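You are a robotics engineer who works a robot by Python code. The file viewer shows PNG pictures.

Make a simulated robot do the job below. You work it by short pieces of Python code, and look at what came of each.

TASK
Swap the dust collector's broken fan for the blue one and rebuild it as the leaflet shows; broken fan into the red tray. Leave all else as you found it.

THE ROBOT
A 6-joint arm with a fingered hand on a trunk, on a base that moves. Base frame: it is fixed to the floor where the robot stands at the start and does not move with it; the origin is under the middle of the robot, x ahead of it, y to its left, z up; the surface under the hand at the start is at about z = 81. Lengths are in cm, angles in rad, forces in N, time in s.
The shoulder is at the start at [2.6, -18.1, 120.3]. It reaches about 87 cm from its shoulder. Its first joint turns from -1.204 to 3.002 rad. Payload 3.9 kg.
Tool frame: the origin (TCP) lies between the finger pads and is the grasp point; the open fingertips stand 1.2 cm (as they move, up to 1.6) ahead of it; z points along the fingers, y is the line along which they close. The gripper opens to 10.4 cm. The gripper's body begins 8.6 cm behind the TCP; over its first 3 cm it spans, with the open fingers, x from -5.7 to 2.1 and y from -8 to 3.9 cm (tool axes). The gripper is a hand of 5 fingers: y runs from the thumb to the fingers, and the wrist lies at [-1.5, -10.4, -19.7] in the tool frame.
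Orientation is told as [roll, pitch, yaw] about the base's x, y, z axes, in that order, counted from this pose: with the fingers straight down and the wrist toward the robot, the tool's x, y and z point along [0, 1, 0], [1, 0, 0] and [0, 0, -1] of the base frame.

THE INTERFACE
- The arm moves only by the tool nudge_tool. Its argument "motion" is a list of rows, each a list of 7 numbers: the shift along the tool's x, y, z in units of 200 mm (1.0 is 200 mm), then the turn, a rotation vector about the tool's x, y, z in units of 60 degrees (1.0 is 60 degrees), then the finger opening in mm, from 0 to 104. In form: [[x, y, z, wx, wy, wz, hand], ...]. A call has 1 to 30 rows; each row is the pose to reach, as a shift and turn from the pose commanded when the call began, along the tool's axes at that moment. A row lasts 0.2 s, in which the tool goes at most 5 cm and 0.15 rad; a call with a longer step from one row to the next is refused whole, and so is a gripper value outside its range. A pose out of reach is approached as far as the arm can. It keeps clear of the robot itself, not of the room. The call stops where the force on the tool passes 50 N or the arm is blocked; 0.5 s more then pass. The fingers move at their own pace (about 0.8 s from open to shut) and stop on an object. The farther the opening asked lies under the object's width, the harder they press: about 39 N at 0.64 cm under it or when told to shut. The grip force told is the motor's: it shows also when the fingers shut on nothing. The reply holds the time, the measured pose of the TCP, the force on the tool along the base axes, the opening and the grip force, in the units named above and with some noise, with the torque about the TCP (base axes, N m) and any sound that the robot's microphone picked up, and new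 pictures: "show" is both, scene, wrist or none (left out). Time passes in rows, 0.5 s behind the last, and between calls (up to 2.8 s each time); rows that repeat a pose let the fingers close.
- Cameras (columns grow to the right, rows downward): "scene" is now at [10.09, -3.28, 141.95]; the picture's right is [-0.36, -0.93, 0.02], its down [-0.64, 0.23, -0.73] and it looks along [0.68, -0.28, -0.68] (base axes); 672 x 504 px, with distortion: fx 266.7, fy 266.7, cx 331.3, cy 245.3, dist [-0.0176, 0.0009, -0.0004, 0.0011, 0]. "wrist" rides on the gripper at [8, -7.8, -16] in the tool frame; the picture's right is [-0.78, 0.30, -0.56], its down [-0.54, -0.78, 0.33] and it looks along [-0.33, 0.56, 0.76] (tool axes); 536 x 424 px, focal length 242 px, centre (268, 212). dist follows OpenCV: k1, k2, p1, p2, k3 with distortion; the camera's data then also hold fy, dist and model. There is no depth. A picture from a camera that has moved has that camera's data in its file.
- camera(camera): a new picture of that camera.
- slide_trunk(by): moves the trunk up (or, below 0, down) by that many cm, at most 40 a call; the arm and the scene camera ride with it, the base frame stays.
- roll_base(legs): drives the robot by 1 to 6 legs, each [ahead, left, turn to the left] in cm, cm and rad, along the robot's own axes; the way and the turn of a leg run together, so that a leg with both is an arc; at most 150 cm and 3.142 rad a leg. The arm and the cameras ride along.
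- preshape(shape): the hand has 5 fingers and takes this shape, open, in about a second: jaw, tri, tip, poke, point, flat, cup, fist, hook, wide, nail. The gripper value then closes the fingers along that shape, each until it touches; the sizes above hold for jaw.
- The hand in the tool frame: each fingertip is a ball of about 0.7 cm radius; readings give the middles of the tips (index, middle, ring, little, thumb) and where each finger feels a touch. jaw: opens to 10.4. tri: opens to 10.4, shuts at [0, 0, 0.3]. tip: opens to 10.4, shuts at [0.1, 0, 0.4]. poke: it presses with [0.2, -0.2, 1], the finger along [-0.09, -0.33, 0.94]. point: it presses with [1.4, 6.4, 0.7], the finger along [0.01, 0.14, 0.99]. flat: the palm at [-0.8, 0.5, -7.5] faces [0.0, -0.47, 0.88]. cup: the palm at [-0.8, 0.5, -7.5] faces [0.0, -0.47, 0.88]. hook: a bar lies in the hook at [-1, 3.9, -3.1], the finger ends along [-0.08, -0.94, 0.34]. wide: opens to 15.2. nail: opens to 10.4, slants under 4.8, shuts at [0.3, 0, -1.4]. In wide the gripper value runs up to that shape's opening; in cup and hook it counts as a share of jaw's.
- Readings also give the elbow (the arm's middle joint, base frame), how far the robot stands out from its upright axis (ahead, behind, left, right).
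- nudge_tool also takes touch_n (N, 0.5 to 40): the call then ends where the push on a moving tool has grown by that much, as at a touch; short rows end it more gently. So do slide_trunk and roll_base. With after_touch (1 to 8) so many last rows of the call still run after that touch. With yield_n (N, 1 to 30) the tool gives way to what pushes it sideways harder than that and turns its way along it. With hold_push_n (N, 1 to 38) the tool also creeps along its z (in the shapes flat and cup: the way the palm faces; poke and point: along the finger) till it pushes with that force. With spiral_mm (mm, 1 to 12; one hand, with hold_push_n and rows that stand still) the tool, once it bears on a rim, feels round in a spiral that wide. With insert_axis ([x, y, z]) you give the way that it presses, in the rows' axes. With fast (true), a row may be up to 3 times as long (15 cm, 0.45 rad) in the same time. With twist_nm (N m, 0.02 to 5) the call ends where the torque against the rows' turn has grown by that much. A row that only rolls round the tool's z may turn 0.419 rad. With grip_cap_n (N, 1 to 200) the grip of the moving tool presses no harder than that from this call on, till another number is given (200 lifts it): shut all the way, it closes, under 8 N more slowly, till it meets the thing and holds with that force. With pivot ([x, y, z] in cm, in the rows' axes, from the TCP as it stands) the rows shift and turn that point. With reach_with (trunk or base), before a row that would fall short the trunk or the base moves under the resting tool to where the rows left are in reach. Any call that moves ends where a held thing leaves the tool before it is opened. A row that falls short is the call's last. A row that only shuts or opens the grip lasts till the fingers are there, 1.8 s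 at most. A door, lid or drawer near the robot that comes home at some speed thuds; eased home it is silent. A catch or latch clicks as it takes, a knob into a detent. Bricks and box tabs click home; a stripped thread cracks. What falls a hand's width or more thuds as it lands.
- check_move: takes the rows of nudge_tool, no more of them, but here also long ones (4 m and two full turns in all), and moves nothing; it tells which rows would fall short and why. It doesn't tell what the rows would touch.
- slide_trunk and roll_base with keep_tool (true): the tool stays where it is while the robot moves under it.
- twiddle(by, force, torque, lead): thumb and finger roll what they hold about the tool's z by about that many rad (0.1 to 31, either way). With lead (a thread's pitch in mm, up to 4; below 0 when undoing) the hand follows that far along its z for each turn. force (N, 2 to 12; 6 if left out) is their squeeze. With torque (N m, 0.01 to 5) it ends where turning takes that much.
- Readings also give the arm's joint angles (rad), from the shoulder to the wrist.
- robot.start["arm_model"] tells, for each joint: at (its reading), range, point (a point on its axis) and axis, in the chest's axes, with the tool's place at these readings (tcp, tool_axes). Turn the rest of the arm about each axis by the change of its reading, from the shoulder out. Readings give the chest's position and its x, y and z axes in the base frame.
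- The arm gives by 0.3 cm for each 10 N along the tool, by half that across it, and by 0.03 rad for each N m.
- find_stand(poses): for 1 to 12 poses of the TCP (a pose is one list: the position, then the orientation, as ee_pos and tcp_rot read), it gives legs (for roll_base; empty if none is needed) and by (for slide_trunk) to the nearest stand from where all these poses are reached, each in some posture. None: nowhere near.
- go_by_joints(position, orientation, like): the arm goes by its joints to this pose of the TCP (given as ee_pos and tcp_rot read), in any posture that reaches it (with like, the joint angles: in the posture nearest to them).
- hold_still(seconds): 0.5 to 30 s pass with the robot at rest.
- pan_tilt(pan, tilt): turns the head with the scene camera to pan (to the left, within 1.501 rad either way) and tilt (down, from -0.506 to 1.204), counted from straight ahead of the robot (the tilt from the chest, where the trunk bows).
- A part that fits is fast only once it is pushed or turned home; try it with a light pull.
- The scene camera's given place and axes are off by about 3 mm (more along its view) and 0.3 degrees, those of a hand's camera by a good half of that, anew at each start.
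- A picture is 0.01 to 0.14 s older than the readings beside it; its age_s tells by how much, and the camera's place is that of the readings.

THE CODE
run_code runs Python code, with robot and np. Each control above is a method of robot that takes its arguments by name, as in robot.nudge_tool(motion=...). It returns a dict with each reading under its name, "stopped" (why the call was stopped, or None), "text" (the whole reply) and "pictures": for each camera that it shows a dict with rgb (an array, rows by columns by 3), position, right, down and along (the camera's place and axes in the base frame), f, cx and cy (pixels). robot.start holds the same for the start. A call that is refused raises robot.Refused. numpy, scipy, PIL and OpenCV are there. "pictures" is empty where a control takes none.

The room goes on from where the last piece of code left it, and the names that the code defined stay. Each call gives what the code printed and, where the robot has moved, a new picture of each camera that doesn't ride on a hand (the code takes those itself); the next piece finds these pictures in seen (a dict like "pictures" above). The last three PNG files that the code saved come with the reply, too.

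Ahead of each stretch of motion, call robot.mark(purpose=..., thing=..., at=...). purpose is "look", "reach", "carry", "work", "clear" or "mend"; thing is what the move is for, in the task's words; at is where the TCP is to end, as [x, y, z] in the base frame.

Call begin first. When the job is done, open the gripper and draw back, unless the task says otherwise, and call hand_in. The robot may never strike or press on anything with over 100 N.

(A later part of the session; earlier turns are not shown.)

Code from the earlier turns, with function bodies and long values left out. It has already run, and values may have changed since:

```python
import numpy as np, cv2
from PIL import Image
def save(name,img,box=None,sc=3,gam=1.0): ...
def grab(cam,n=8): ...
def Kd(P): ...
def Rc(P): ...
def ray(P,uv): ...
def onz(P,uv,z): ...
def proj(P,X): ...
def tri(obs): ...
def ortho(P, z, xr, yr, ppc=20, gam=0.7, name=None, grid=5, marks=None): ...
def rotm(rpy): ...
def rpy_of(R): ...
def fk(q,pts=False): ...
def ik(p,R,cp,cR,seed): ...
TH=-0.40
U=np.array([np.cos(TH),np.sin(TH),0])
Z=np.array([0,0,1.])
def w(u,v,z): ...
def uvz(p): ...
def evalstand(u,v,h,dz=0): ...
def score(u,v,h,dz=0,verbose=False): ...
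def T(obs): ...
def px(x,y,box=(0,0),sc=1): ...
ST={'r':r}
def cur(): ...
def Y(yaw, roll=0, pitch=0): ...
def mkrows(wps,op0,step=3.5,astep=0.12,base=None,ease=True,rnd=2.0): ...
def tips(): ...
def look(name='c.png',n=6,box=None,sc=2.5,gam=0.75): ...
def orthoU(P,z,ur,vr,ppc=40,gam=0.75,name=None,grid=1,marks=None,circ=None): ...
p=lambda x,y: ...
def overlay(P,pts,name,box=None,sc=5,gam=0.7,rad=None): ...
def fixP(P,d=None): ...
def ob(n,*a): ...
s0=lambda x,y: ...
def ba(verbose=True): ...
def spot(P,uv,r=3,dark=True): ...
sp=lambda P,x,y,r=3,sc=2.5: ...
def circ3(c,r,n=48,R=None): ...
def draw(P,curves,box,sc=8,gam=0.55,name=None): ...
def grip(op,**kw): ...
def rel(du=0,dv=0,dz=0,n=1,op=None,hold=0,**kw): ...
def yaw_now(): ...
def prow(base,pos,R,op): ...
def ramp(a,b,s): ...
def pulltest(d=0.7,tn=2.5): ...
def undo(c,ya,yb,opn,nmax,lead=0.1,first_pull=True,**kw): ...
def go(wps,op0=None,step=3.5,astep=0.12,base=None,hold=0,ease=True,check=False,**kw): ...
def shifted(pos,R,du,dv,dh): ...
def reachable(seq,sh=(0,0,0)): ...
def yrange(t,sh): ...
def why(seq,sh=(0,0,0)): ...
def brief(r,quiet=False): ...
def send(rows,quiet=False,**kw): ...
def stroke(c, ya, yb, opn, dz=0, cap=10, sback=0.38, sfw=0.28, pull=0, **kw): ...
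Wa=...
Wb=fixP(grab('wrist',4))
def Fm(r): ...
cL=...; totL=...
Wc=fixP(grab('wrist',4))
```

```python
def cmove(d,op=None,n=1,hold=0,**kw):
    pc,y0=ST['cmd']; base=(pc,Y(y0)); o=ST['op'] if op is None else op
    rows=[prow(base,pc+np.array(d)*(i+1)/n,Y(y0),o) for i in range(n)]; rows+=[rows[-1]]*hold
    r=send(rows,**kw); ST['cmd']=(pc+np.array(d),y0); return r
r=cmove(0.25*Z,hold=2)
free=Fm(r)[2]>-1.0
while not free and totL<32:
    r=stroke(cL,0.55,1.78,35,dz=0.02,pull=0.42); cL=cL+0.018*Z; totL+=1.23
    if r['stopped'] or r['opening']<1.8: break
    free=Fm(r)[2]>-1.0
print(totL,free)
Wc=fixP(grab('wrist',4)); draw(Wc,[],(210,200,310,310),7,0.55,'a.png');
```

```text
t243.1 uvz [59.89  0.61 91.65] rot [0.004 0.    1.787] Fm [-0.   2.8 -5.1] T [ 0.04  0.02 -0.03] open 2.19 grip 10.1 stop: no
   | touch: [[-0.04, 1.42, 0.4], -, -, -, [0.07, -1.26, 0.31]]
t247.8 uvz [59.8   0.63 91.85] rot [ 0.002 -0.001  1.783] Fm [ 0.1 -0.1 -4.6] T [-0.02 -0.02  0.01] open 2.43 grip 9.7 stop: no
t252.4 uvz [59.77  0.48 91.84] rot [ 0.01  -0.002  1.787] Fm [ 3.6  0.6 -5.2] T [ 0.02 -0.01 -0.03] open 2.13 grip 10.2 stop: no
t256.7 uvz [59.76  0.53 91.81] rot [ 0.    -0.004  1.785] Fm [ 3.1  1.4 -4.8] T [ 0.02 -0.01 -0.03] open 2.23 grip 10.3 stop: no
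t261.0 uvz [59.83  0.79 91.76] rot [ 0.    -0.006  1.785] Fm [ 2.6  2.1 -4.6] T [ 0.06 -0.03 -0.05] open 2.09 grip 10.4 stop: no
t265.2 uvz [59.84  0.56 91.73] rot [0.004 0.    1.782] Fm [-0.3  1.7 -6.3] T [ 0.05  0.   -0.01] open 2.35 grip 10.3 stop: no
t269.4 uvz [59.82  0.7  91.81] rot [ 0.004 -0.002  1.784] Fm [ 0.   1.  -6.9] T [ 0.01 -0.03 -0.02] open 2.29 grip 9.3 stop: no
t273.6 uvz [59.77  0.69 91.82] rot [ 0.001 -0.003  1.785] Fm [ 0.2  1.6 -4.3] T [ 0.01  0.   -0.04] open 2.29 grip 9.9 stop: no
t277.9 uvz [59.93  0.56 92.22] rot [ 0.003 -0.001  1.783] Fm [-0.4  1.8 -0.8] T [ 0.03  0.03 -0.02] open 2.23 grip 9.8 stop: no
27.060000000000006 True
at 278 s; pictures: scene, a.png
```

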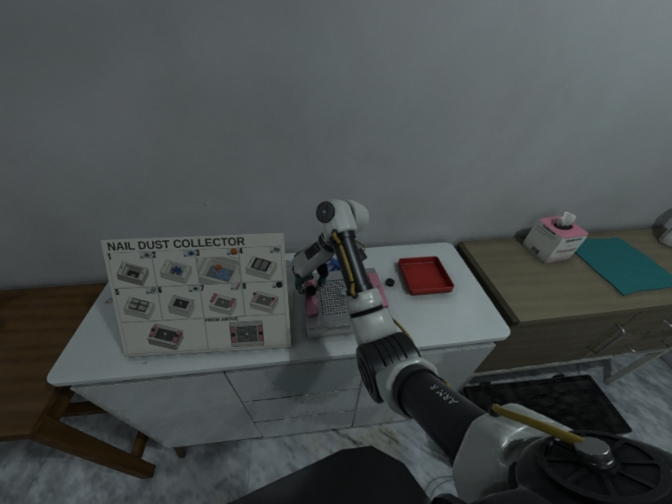

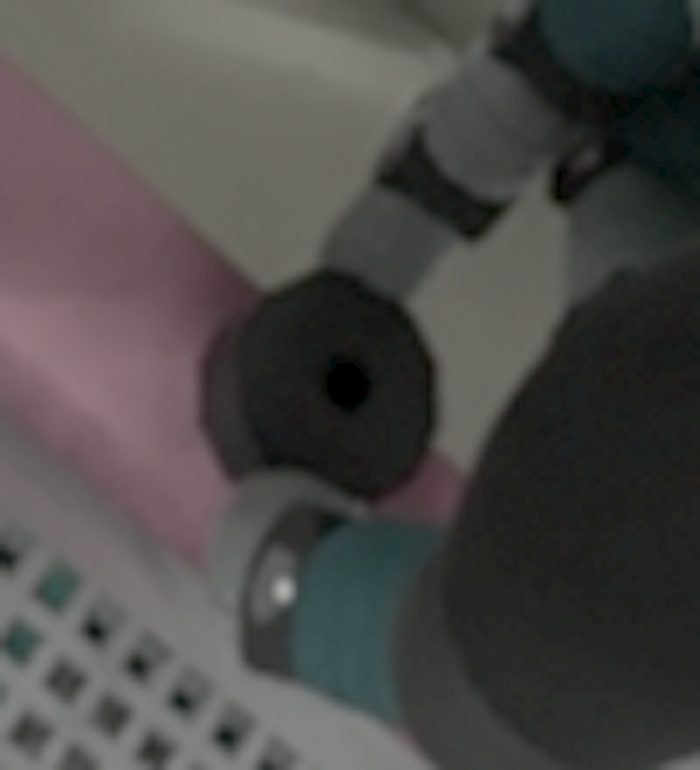

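```python
robot.mark(purpose='carry',thing='left thumb nut',at=list(w(62.3,-24.3,82.2)))
pc,y0=ST['cmd']
r=cmove(1.0*Z,n=3,touch_n=5)
assert r['stopped'] is None and r['opening']>1.8
Wd=fixP(grab('wrist',4)); draw(Wd,[],(190,190,310,310),7,0.55,'a.png');
go([(w(60,-2,94),Y(1.55),0),(w(62,-20,93.8),Y(0.9),0),(w(62.3,-24.3,91),Y(0.5),0),(w(62.3,-24.3,83.0),Y(0.25),0)],step=3.2)
r=rel(dz=-1.4,n=5,touch_n=2.0)
NL=uvz(r['ee_pos'])
robot.mark(purpose='clear',thing='left thumb nut',at=list(w(62.3,-24.3,86)))
rel(dz=0.1,op=38,n=2,hold=1)
W12=look('b.png')
```

```text
Traceback (most recent call last):
  File "code30", line 4, in <module>
    r=cmove(1.0*Z,n=3,touch_n=5)
  File "code29", line 5, in cmove
    r=send(rows,**kw); ST['cmd']=(pc+np.array(d),y0); return r
  File "code26", line 12, in send
    if 'fall short' in ch: raise RuntimeError(ch)
                           ^^^^^^^^^^^^^^^^^^^^^^
RuntimeError: would fall short: row 2, 3 (row 2: joint 5 at its end (1 is at the shoulder); short by 0.4 cm and 0.0 rad; another posture of the arm reaches the last pose; with reach_with the robot looks for a place from which the rows are in reach)
at 278 s; pictures: scene
```

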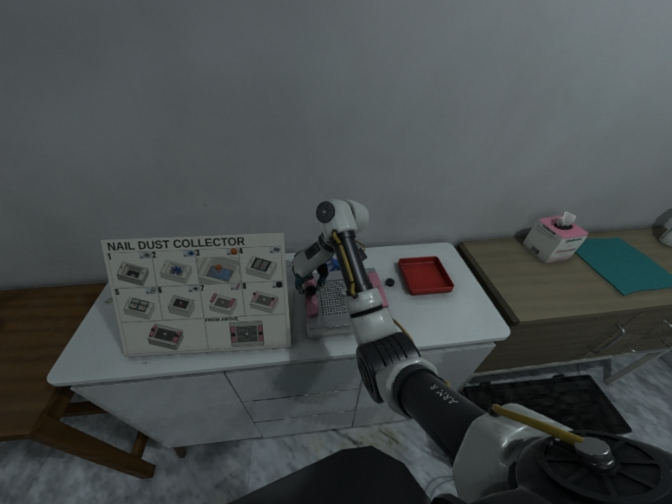

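```python
robot.mark(purpose='carry',thing='left thumb nut',at=list(w(62.3,-24.3,82.2)))
pc,y0=ST['cmd']
r=go([(pc+0.3*Z,Y(1.76),0),(pc+1.3*Z,Y(1.6),0)],base=(pc,Y(y0)),step=0.4,touch_n=5)
assert r['stopped'] is None and r['opening']>1.8
Wd=fixP(grab('wrist',4)); draw(Wd,[],(190,190,310,310),7,0.55,'a.png');
go([(w(60,-2,94),Y(1.5),0),(w(62,-20,93.8),Y(0.9),0),(w(62.3,-24.3,91),Y(0.5),0),(w(62.3,-24.3,83.0),Y(0.25),0)],step=3.2)
r=rel(dz=-1.4,n=5,touch_n=2.0)
NL=uvz(r['ee_pos'])
robot.mark(purpose='clear',thing='left thumb nut',at=list(w(62.3,-24.3,86)))
rel(dz=0.1,op=38,n=2,hold=1)
W12=look('b.png')
```

```text
t279.4 uvz [59.82  0.65 93.36] rot [ 0.007 -0.003  1.607] F [ 0.1 -0.2  0.4] T [-0.01  0.01 -0.01] open 1.98 grip 9.8 stop: no
   | touch: [[0.13, 1.33, 0.39], -, -, -, [0.01, -1.5, 0.29]]
t283.6 uvz [ 62.28 -24.54  83.35] rot [-0.005  0.002  0.248] F [-0.2  0.7 -0.1] T [ 0.02 -0.03  0.  ] open 1.98 grip 9.8 stop: no
   | touch: [[0.13, 1.23, 0.44], -, -, -, [0.02, -1.54, 0.23]]
t285.1 uvz [ 62.19 -24.43  82.44] rot [-0.005  0.002  0.248] F [-0.5 -0.   1. ] T [-0.03  0.01  0.03] open 1.98 grip 9.9 stop: stopped in row 5: the force on the tool changed by as much a
   | touch: [[0.11, 1.22, 0.38], -, -, -, [-0.03, -1.55, 0.22]]
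t286.9 uvz [ 62.17 -24.5   82.59] rot [-0.005  0.002  0.248] F [-0.7  0.  -0.3] T [ 0.02 -0.01 -0.01] open 3.93 grip 0.1 stop: no
at 287 s; pictures: scene, a.png, b.png
```

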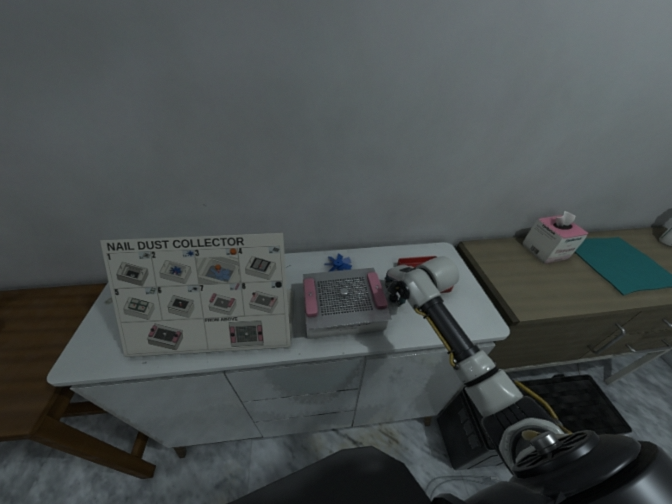

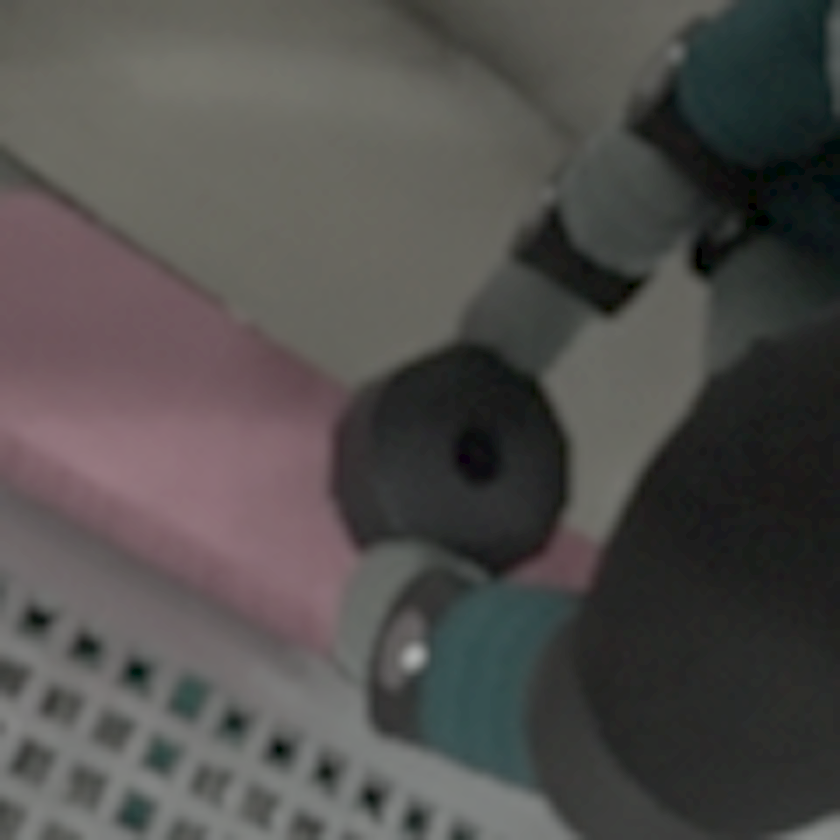

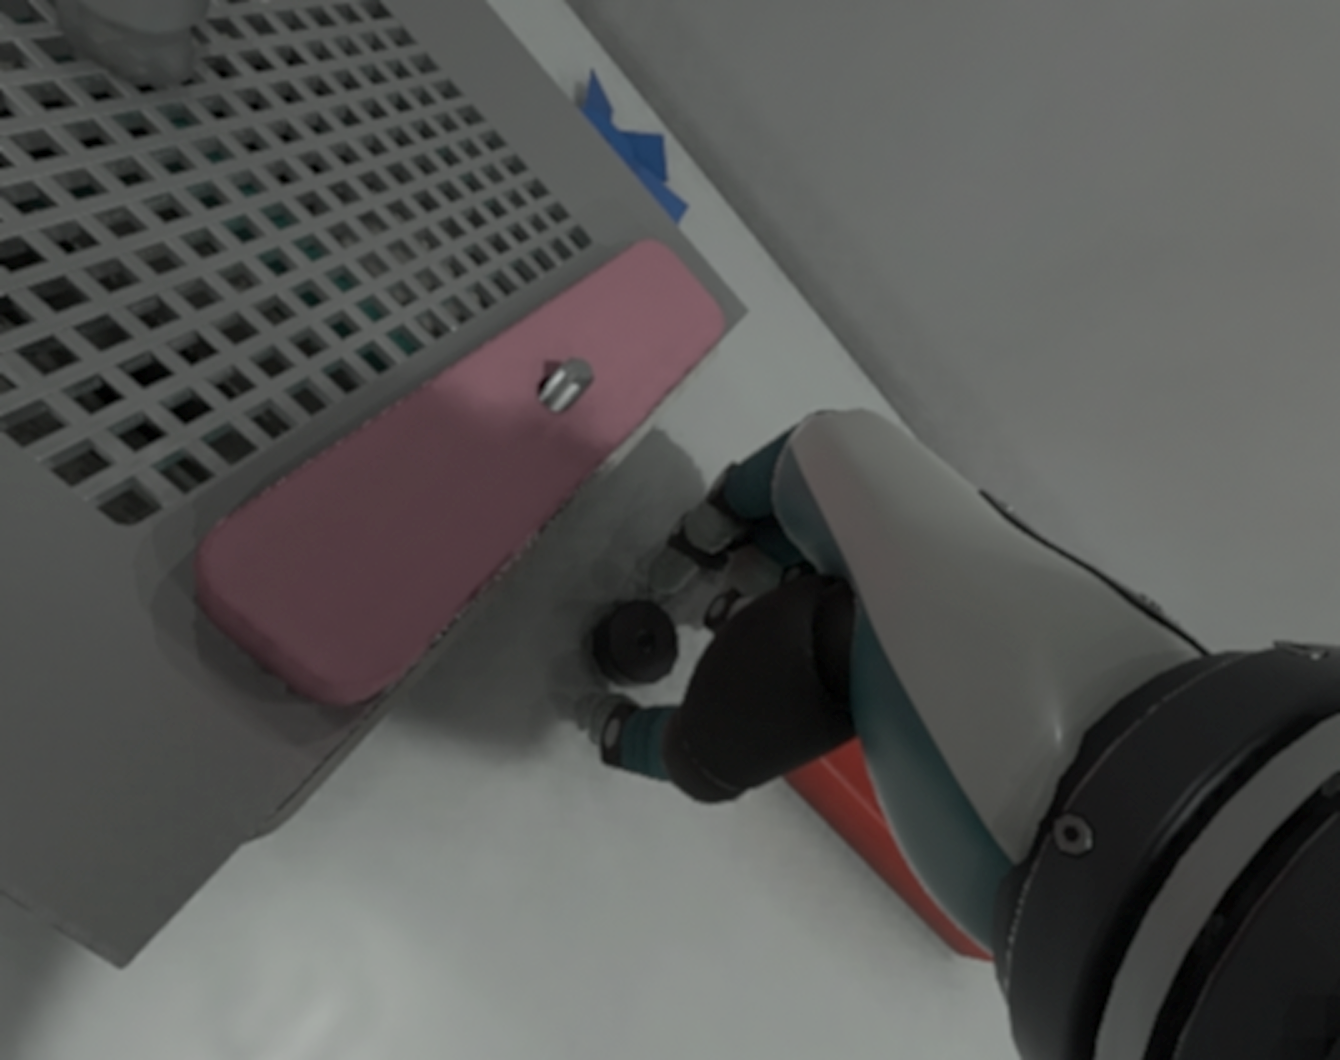

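```python
robot.mark(purpose='reach',thing='right pink pad',at=list(w(59.85,-17.75,93.5)))
go([(w(62.2,-24.5,87),Y(0.35),38),(w(61.5,-23.5,93),Y(0.9),45),(w(59.85,-17.75,93.8),Y(1.57),60)])
brief(robot.preshape(shape='tri')); ST['op']=104; tips()
W13=fixP(look('b.png'))
W12f=fixP(W12)
Image.fromarray(np.hstack([orthoU(P,90.05,(52,68),(-22,-13),60,0.6) for P in (W12f,W13)])).save('a.png')
```

```text
t290.1 uvz [ 59.83 -17.59  93.75] rot [-0.009 -0.008  1.566] F [ 0.6 -0.3  0.3] T [0.01 0.   0.  ] open 5.82 grip 0.0 stop: no
t291.0 uvz [ 59.83 -17.6   93.75] rot [-0.008 -0.006  1.562] F [ 0.2 -0.6  0.9] T [ 0.   -0.01 -0.01] open 10.18 grip 0.1 stop: no
tips [[0.82, 5.76, 0.26], [-0.91, 5.59, 0.37], [-2.47, -0.63, -5.53], [-3.57, -0.85, -6.17], [0.04, -5.97, 0.22]] q [0.518, 0.625, 0.0, 1.634, 1.283, -1.826, -1.018] trunk [-35.9, 9.8]
at 291 s; pictures: scene, b.png, a.png
```

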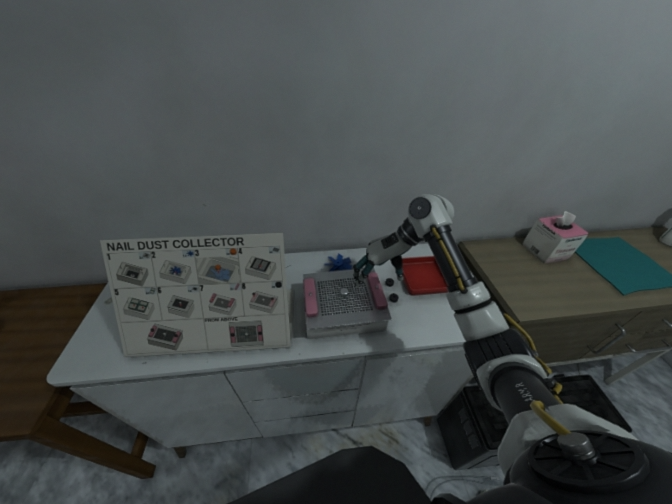

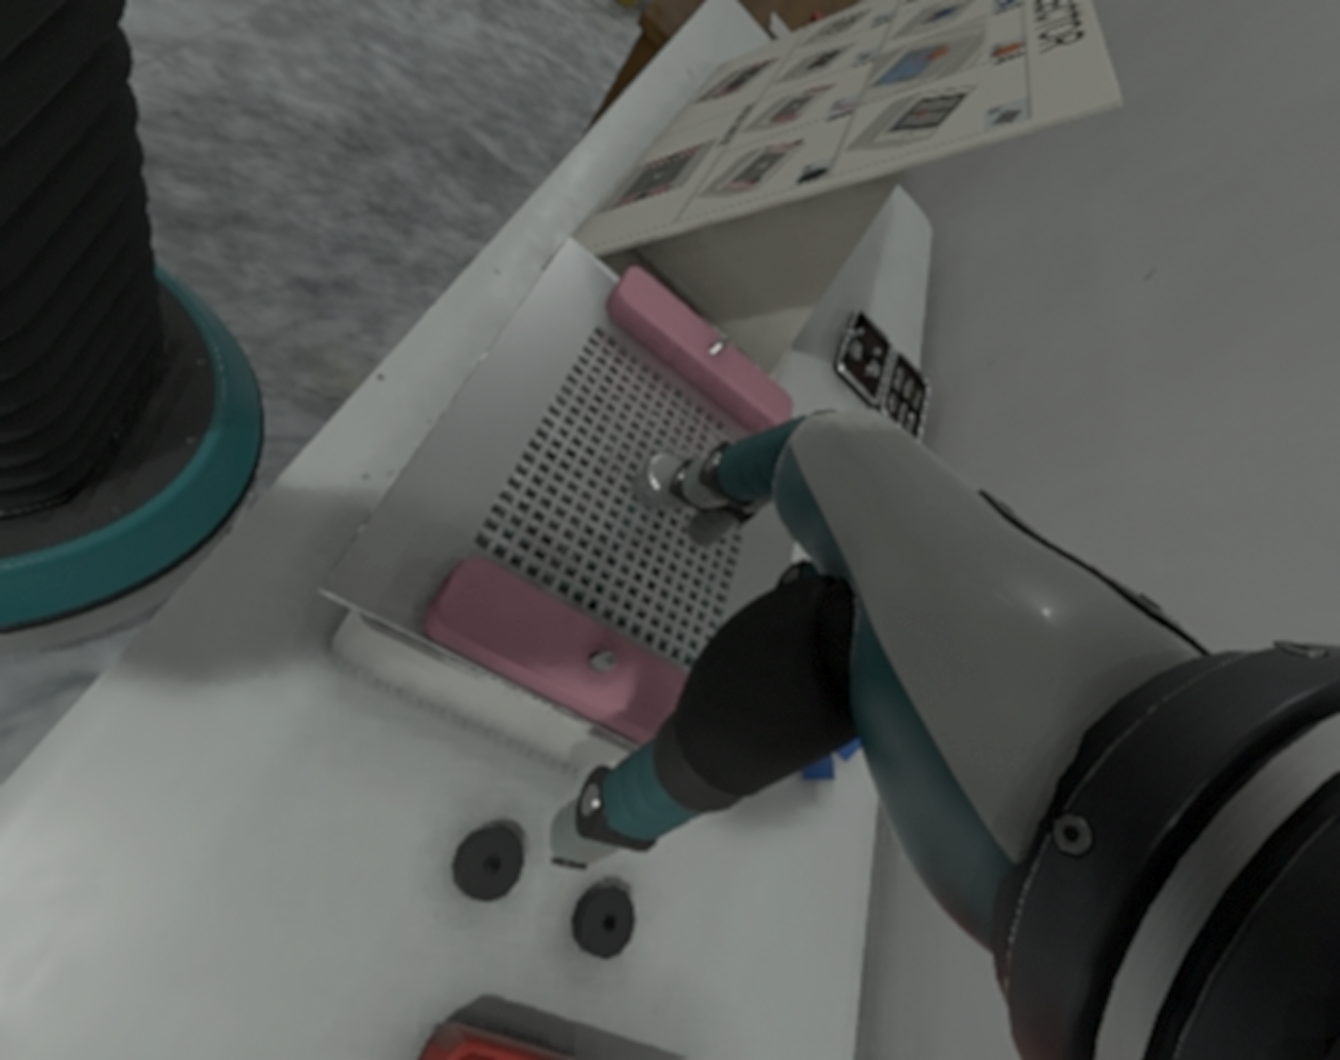

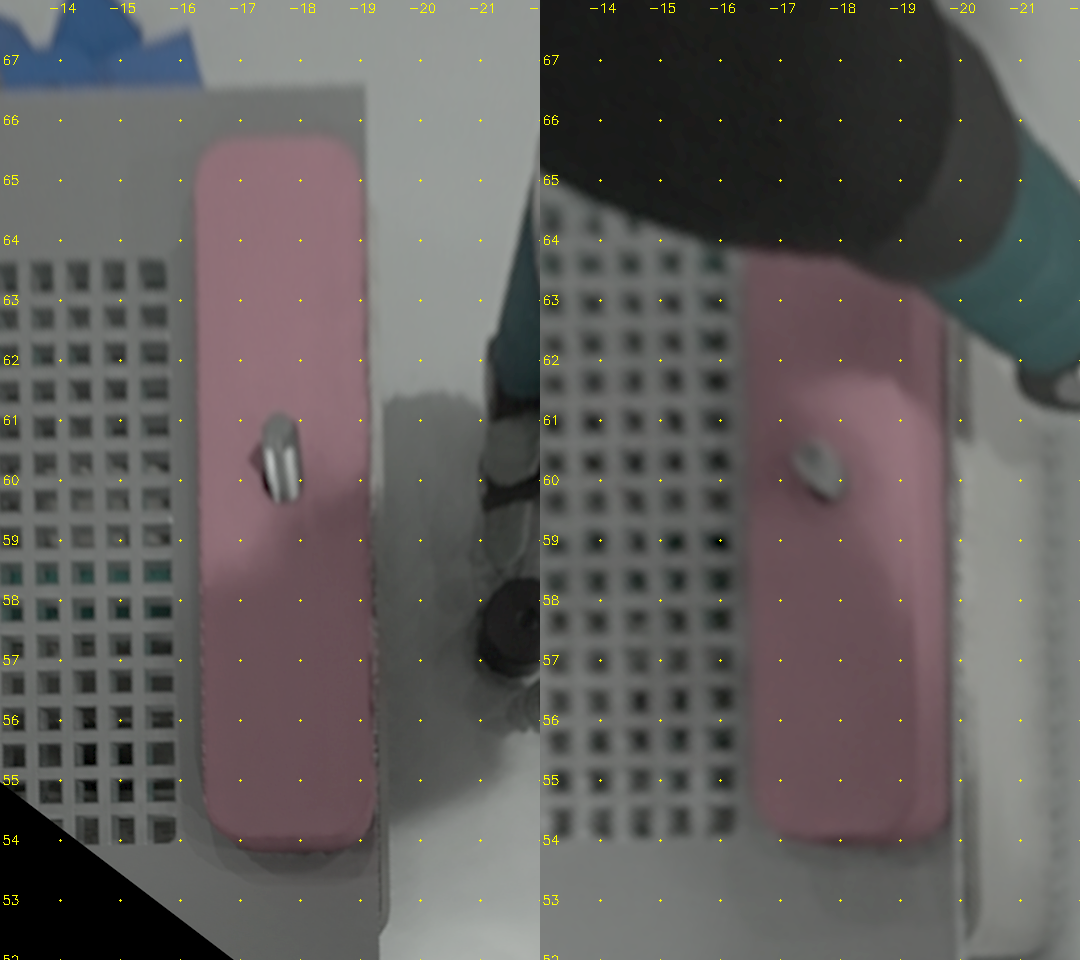

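```python
PR=w(59.9,-17.78,90.05)
robot.mark(purpose='reach',thing='right pink pad',at=list(PR))
go([(PR+2*Z,Y(1.59),55),(PR,Y(1.59),42)],step=1.2)
r=grip(0,grip_cap_n=12); tips(); padR_pick=cur()
Wp0=fixP(grab('wrist',4))
robot.mark(purpose='carry',thing='right pink pad',at=list(w(53.2,-31.3,82.4)))
r=rel(dz=3.0,n=6,touch_n=6)
Wp1=fixP(grab('wrist',4))
Image.fromarray(np.hstack([draw(P,[],(140,170,320,330),4,0.6) for P in (Wp0,Wp1)])).save('a.png')
```

```text
t292.7 uvz [ 59.95 -17.81  90.08] rot [0.003 0.005 1.599] F [ 0.1 -0.6  0. ] T [ 0.02 -0.01  0.  ] open 4.26 grip 0.2 stop: no
t294.5 uvz [ 59.98 -17.78  90.06] rot [0.003 0.005 1.599] Fm [-0.3  1.   0.3] T [ 0.05  0.02 -0.02] open 2.25 grip 12.4 stop: no
   | touch: [[0.93, 1.34, 0.55], [-0.76, 1.41, 0.4], -, -, [0.0, -1.52, 0.33]]
tips [[0.85, 1.82, 0.59], [-0.83, 1.94, 0.4], [-2.5, -0.72, -6.34], [-3.63, -0.73, -6.83], [0.02, -2.03, 0.29]] q [0.511, 0.572, 0.0, 1.541, 1.211, -1.824, -1.133] trunk [-35.9, 9.8]
t296.2 uvz [ 59.86 -17.79  92.91] rot [0.004 0.006 1.598] F [ 0.5  0.2 -0.5] T [-0.01  0.02  0.01] open 2.2 grip 12.4 stop: no
   | touch: [[0.87, 1.3, 0.51], [-0.83, 1.33, 0.47], -, -, [0.01, -1.57, 0.29]]
at 296 s; pictures: scene, a.png
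```

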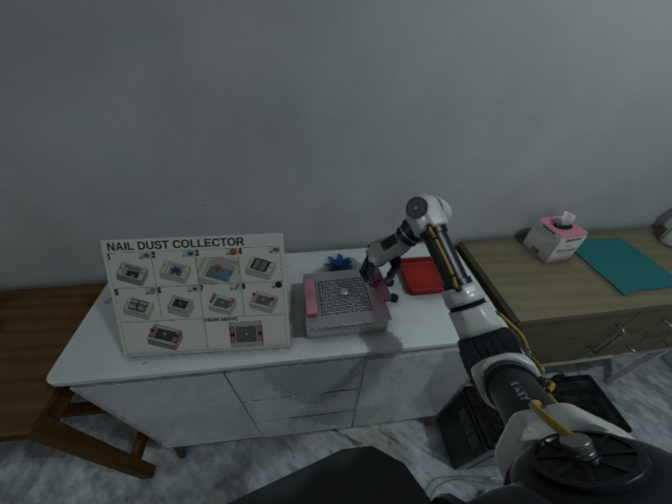

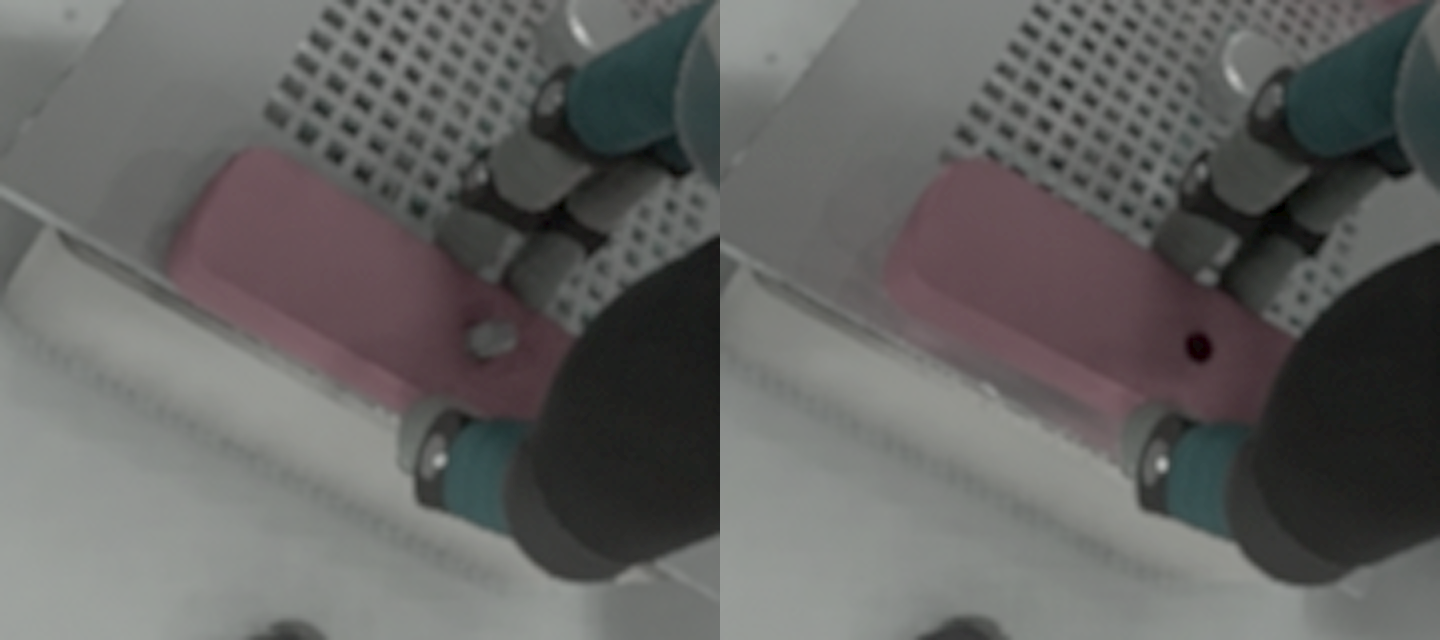

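```python
go([(w(59,-23,93),Y(1.58),0),(w(54,-30.5,88),Y(1.57),0),(w(53.2,-31.3,83.3),Y(1.57),0)],step=3)
r=rel(dz=-1.4,n=5,touch_n=2.5); padR_place=cur()
robot.mark(purpose='clear',thing='right pink pad',at=list(w(53.2,-31.3,87)))
rel(dz=0.05,op=42,n=2,hold=1)
Wp2=fixP(look('a.png'))
robot.mark(purpose='reach',thing='left pink pad',at=list(w(59.8,0.6,92.8)))
go([(w(53.2,-31.3,87),Y(1.57),42),(w(55,-25,93.5),Y(1.57),42),(w(59.5,-4,93.5),Y(1.57),42),(w(59.8,0.6,92.8),Y(1.59),42)])
W14=fixP(look('b.png'))
orthoU(W14,90.05,(52,68),(-5,5),60,0.6,'c.png');
```

```text
t298.5 uvz [ 53.16 -31.2   83.33] rot [ 0.    -0.004  1.57 ] F [-0.3 -0.3 -0.2] T [0.01 0.   0.  ] open 2.2 grip 11.9 stop: no
   | touch: [[0.91, 1.38, 0.47], [-0.67, 1.3, 0.44], -, -, [0.04, -1.54, 0.24]]
t299.9 uvz [ 53.2  -31.14  82.64] rot [ 0.    -0.004  1.57 ] F [ 0.6 -0.9  0.9] T [-0.01 -0.02 -0.01] open 2.18 grip 11.8 stop: stopped in row 4: the force on the tool changed by as much a
   | touch: [[0.89, 1.31, 0.54], [-0.72, 1.29, 0.44], -, -, [0.03, -1.56, 0.27]]
t301.6 uvz [ 53.2  -31.04  82.81] rot [ 0.    -0.004  1.57 ] F [-0.3 -0.9  0.1] T [0.02 0.01 0.01] open 4.12 grip 0.0 stop: no
t305.0 uvz [60.18  0.53 92.73] rot [-0.002 -0.001  1.587] F [-0.5  0.2 -0.3] T [0.01 0.03 0.03] open 4.12 grip 0.1 stop: no
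at 305 s; pictures: scene, a.png, b.png, c.png
```

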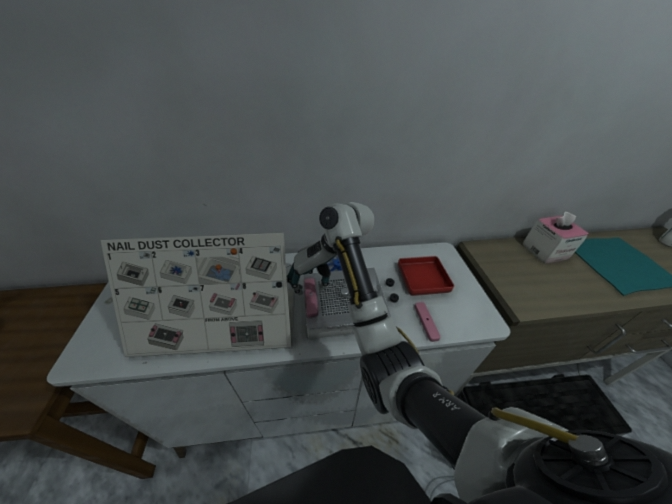

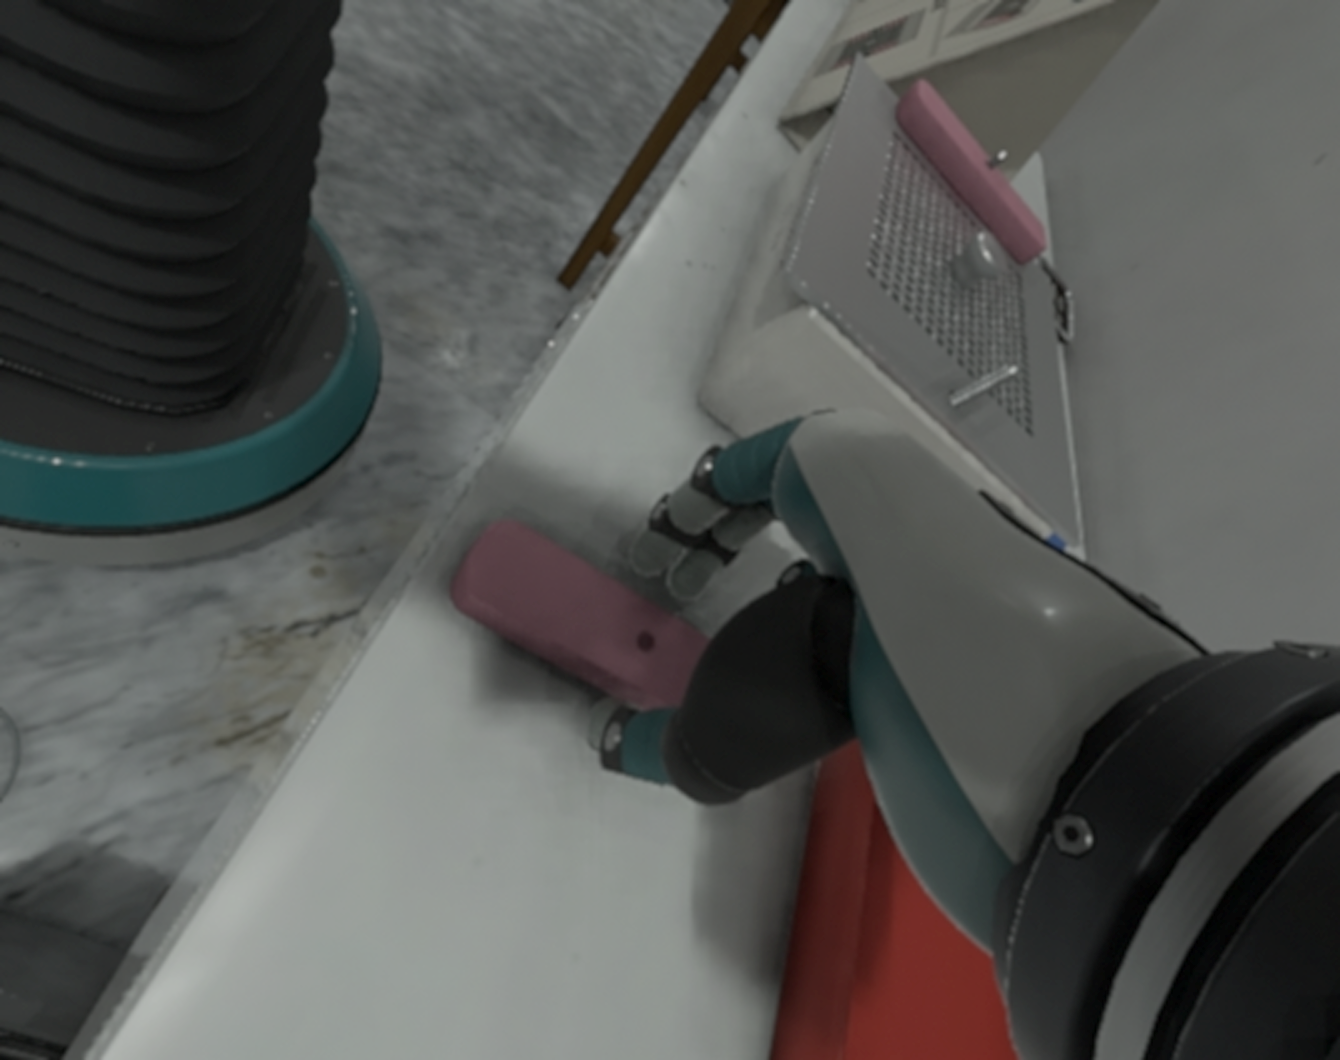

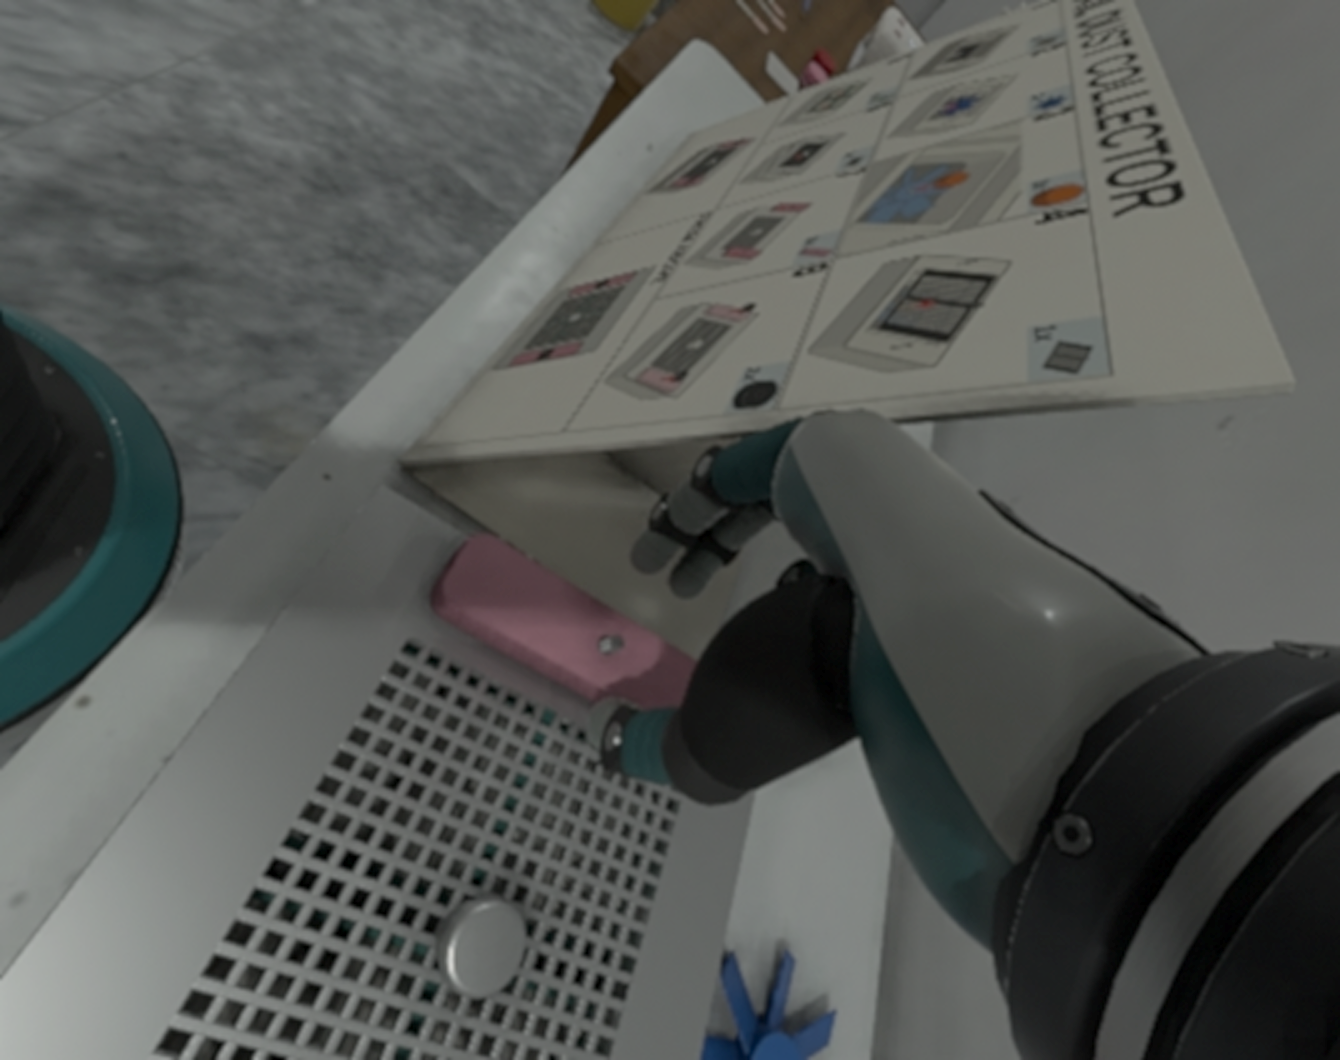

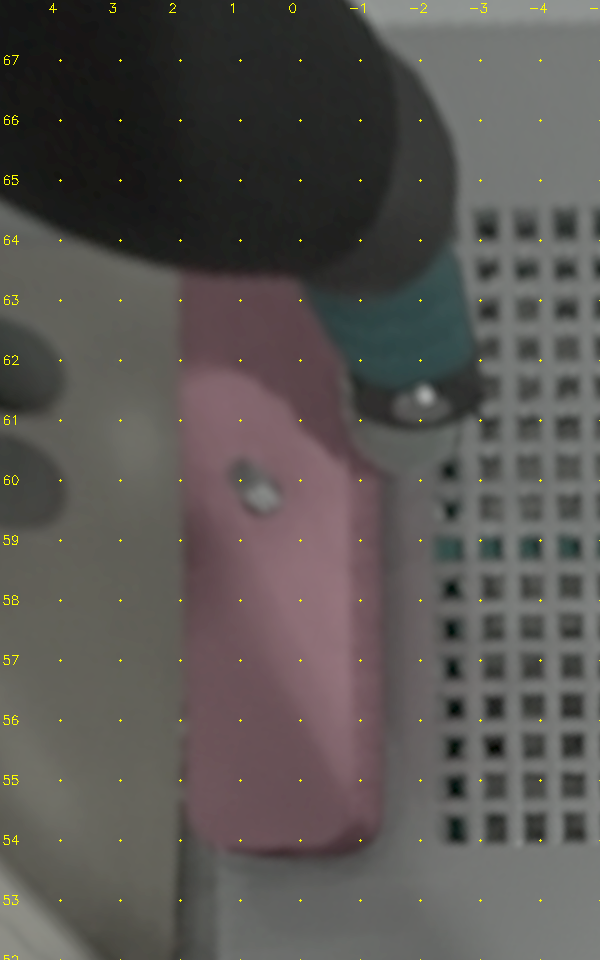

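```python
PL=w(59.78,0.62,90.05)
go([(PL,Y(1.585),42)],step=1.2)
r=grip(0,grip_cap_n=12); padL_pick=cur()
Wq0=fixP(grab('wrist',4))
robot.mark(purpose='carry',thing='left pink pad',at=list(w(53.2,-25.2,82.6)))
r=rel(dz=3.0,n=6,touch_n=6); assert r['stopped'] is None
Wq1=fixP(grab('wrist',4))
Image.fromarray(np.hstack([draw(P,[],(140,170,320,330),4,0.6) for P in (Wq0,Wq1)])).save('a.png')
go([(w(59.3,-3,93.8),Y(1.57),0),(w(54,-21.5,93.8),Y(1.57),0),(w(53.2,-25.2,91),Y(1.57),0),(w(53.2,-25.2,83.4),Y(1.57),0)],step=3.2)
r=rel(dz=-1.4,n=5,touch_n=2.5); padL_place=cur()
robot.mark(purpose='clear',thing='left pink pad',at=list(w(53.2,-25.2,87)))
rel(dz=0.05,op=42,n=2,hold=1)
Wq2=fixP(look('b.png'))
```

```text
t306.3 uvz [59.57  0.52 90.1 ] rot [ 0.    -0.001  1.587] F [-0.1 -0.2 -0.1] T [-0.01  0.02  0.  ] open 4.12 grip 0.1 stop: no
t307.6 uvz [59.59  0.53 90.12] rot [-0.002 -0.001  1.587] Fm [-0.1  0.1 -0. ] T [-0.01  0.02  0.03] open 2.46 grip 11.9 stop: no
   | touch: [[0.89, 1.54, 0.39], [-0.89, 1.54, 0.45], -, -, [0.02, -1.43, 0.3]]
t309.8 uvz [59.56  0.62 93.12] rot [-0.002 -0.001  1.587] F [ 0.4 -0.4  0.1] T [ 0.   -0.01  0.01] open 2.44 grip 12.0 stop: no
   | touch: [[0.93, 1.55, 0.45], [-0.84, 1.46, 0.34], -, -, [0.0, -1.38, 0.32]]
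t313.6 uvz [ 53.31 -25.19  83.78] rot [0.001 0.001 1.572] F [-0.1 -0.2 -0.3] T [ 0.01  0.   -0.02] open 2.4 grip 11.8 stop: no
   | touch: [[0.91, 1.54, 0.38], [-0.81, 1.57, 0.33], -, -, [0.04, -1.4, 0.3]]
t315.1 uvz [ 53.21 -25.47  82.74] rot [0.001 0.001 1.572] F [-0.4 -0.3  0.6] T [ 0.01 -0.05  0.01] open 2.4 grip 11.8 stop: stopped in row 5: the force on the tool changed by as much a
   | touch: [[0.77, 1.48, 0.4], [-0.82, 1.52, 0.4], -, -, [0.02, -1.44, 0.33]]
t317.1 uvz [ 53.16 -25.74  82.48] rot [0.003 0.003 1.57 ] F [-0.8 -6.9 -1.5] T [ 0.16 -0.01 -0.03] open 4.13 grip 0.1 stop: no
   | touch: [-, [-0.85, 6.05, -3.41], -, -, -]
at 317 s; pictures: scene, a.png, b.png
```

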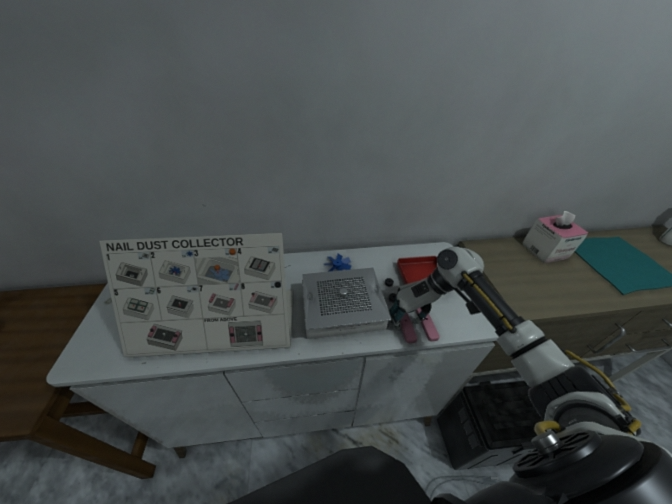

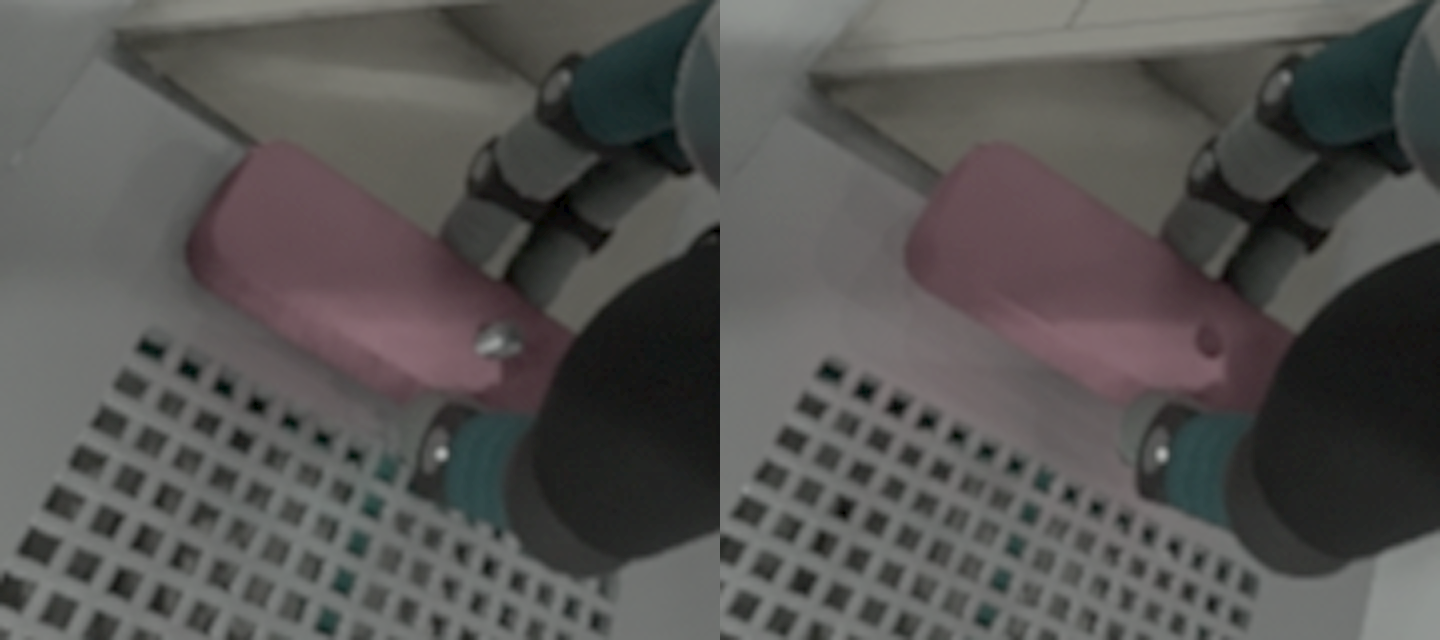

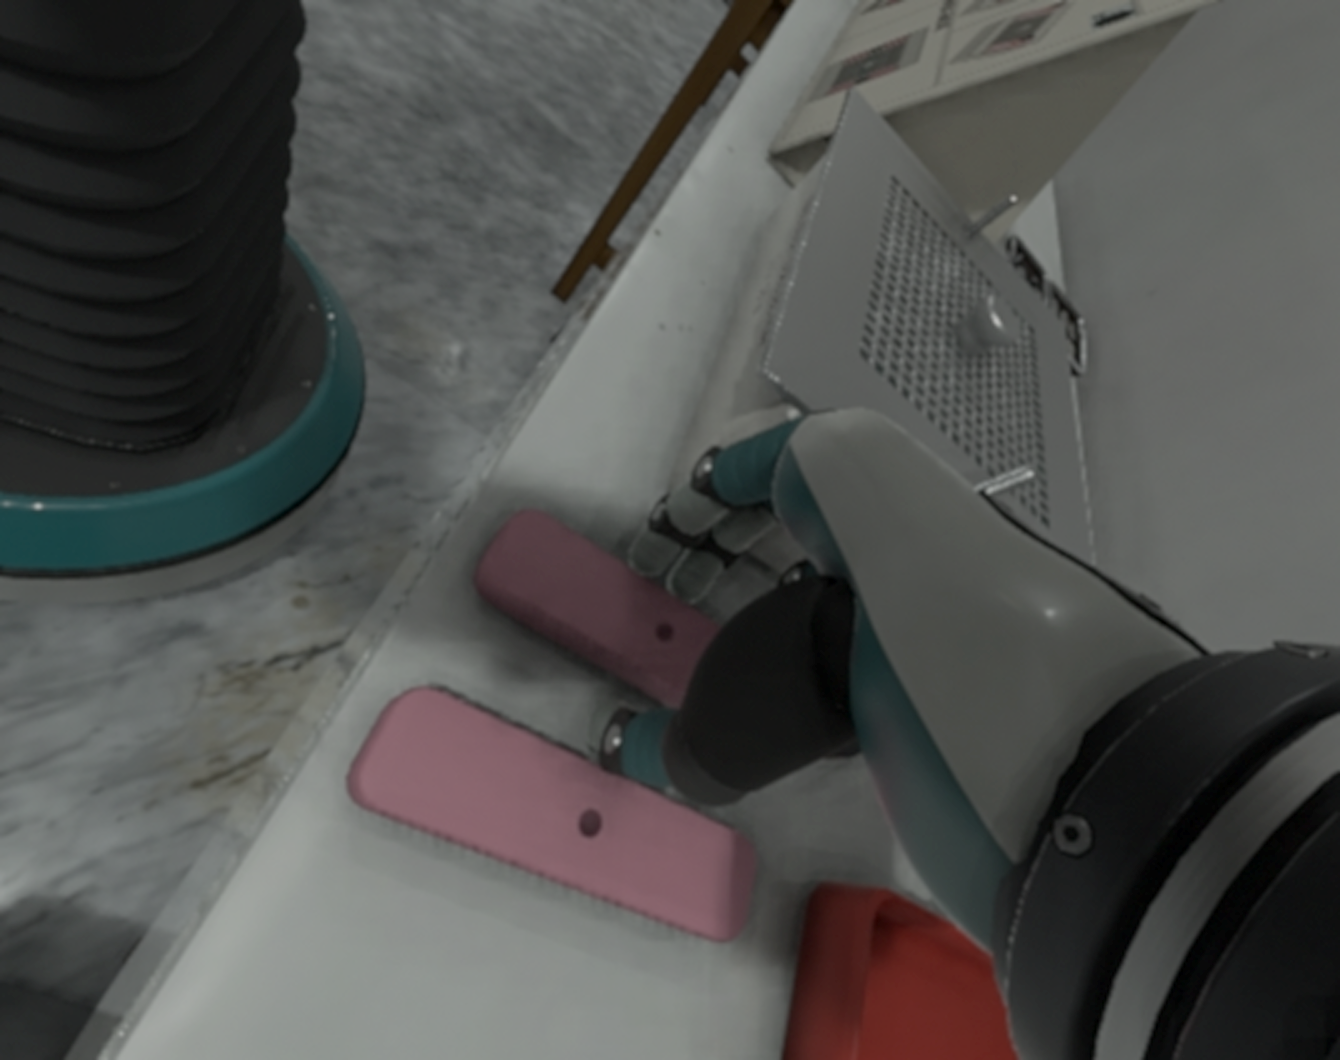

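```python
robot.mark(purpose='clear',thing='left pink pad',at=list(w(53.2,-26.5,88)))
p0,R0=cur(); base=(w(53.2,-25.5,82.7),R0)
go([(w(53.2,-25.68,83.2),Y(1.57),37),(w(53.2,-25.75,84.4),Y(1.57),37),(w(53.2,-26.8,87),Y(1.57),37)],base=base,step=1.2,ease=False)
robot.mark(purpose='reach',thing='grille',at=list(w(59.85,-8.55,93.3)))
go([(w(54,-26,92),Y(1.55),37),(w(56,-20,94),Y(1.5),37),(w(59.85,-8.55,93.3),Y(1.45),37)])
W15=fixP(look('b.png'))
Image.fromarray(np.hstack([orthoU(W15,88.6,(48,71),(-22,4),30,0.6),orthoU(W15,90.3,(56,64),(-12.5,-4.5),86.25,0.6)])).save('a.png')
S3=grab('scene',8); orthoU(fixP(S3),81.1,(42,90),(-62,10),18,name='c.png',grid=5);
```

```text
t318.4 uvz [ 53.08 -26.46  86.79] rot [0.003 0.003 1.571] F [0.1 0.1 0.7] T [-0.03  0.02  0.  ] open 3.76 grip 0.1 stop: no
t320.7 uvz [60.01 -8.7  93.46] rot [-0.003 -0.002  1.452] F [ 0.5 -0.1  0.1] T [-0.01 -0.01 -0.03] open 3.74 grip 0.0 stop: no
at 321 s; pictures: scene, b.png, a.png, c.png
```

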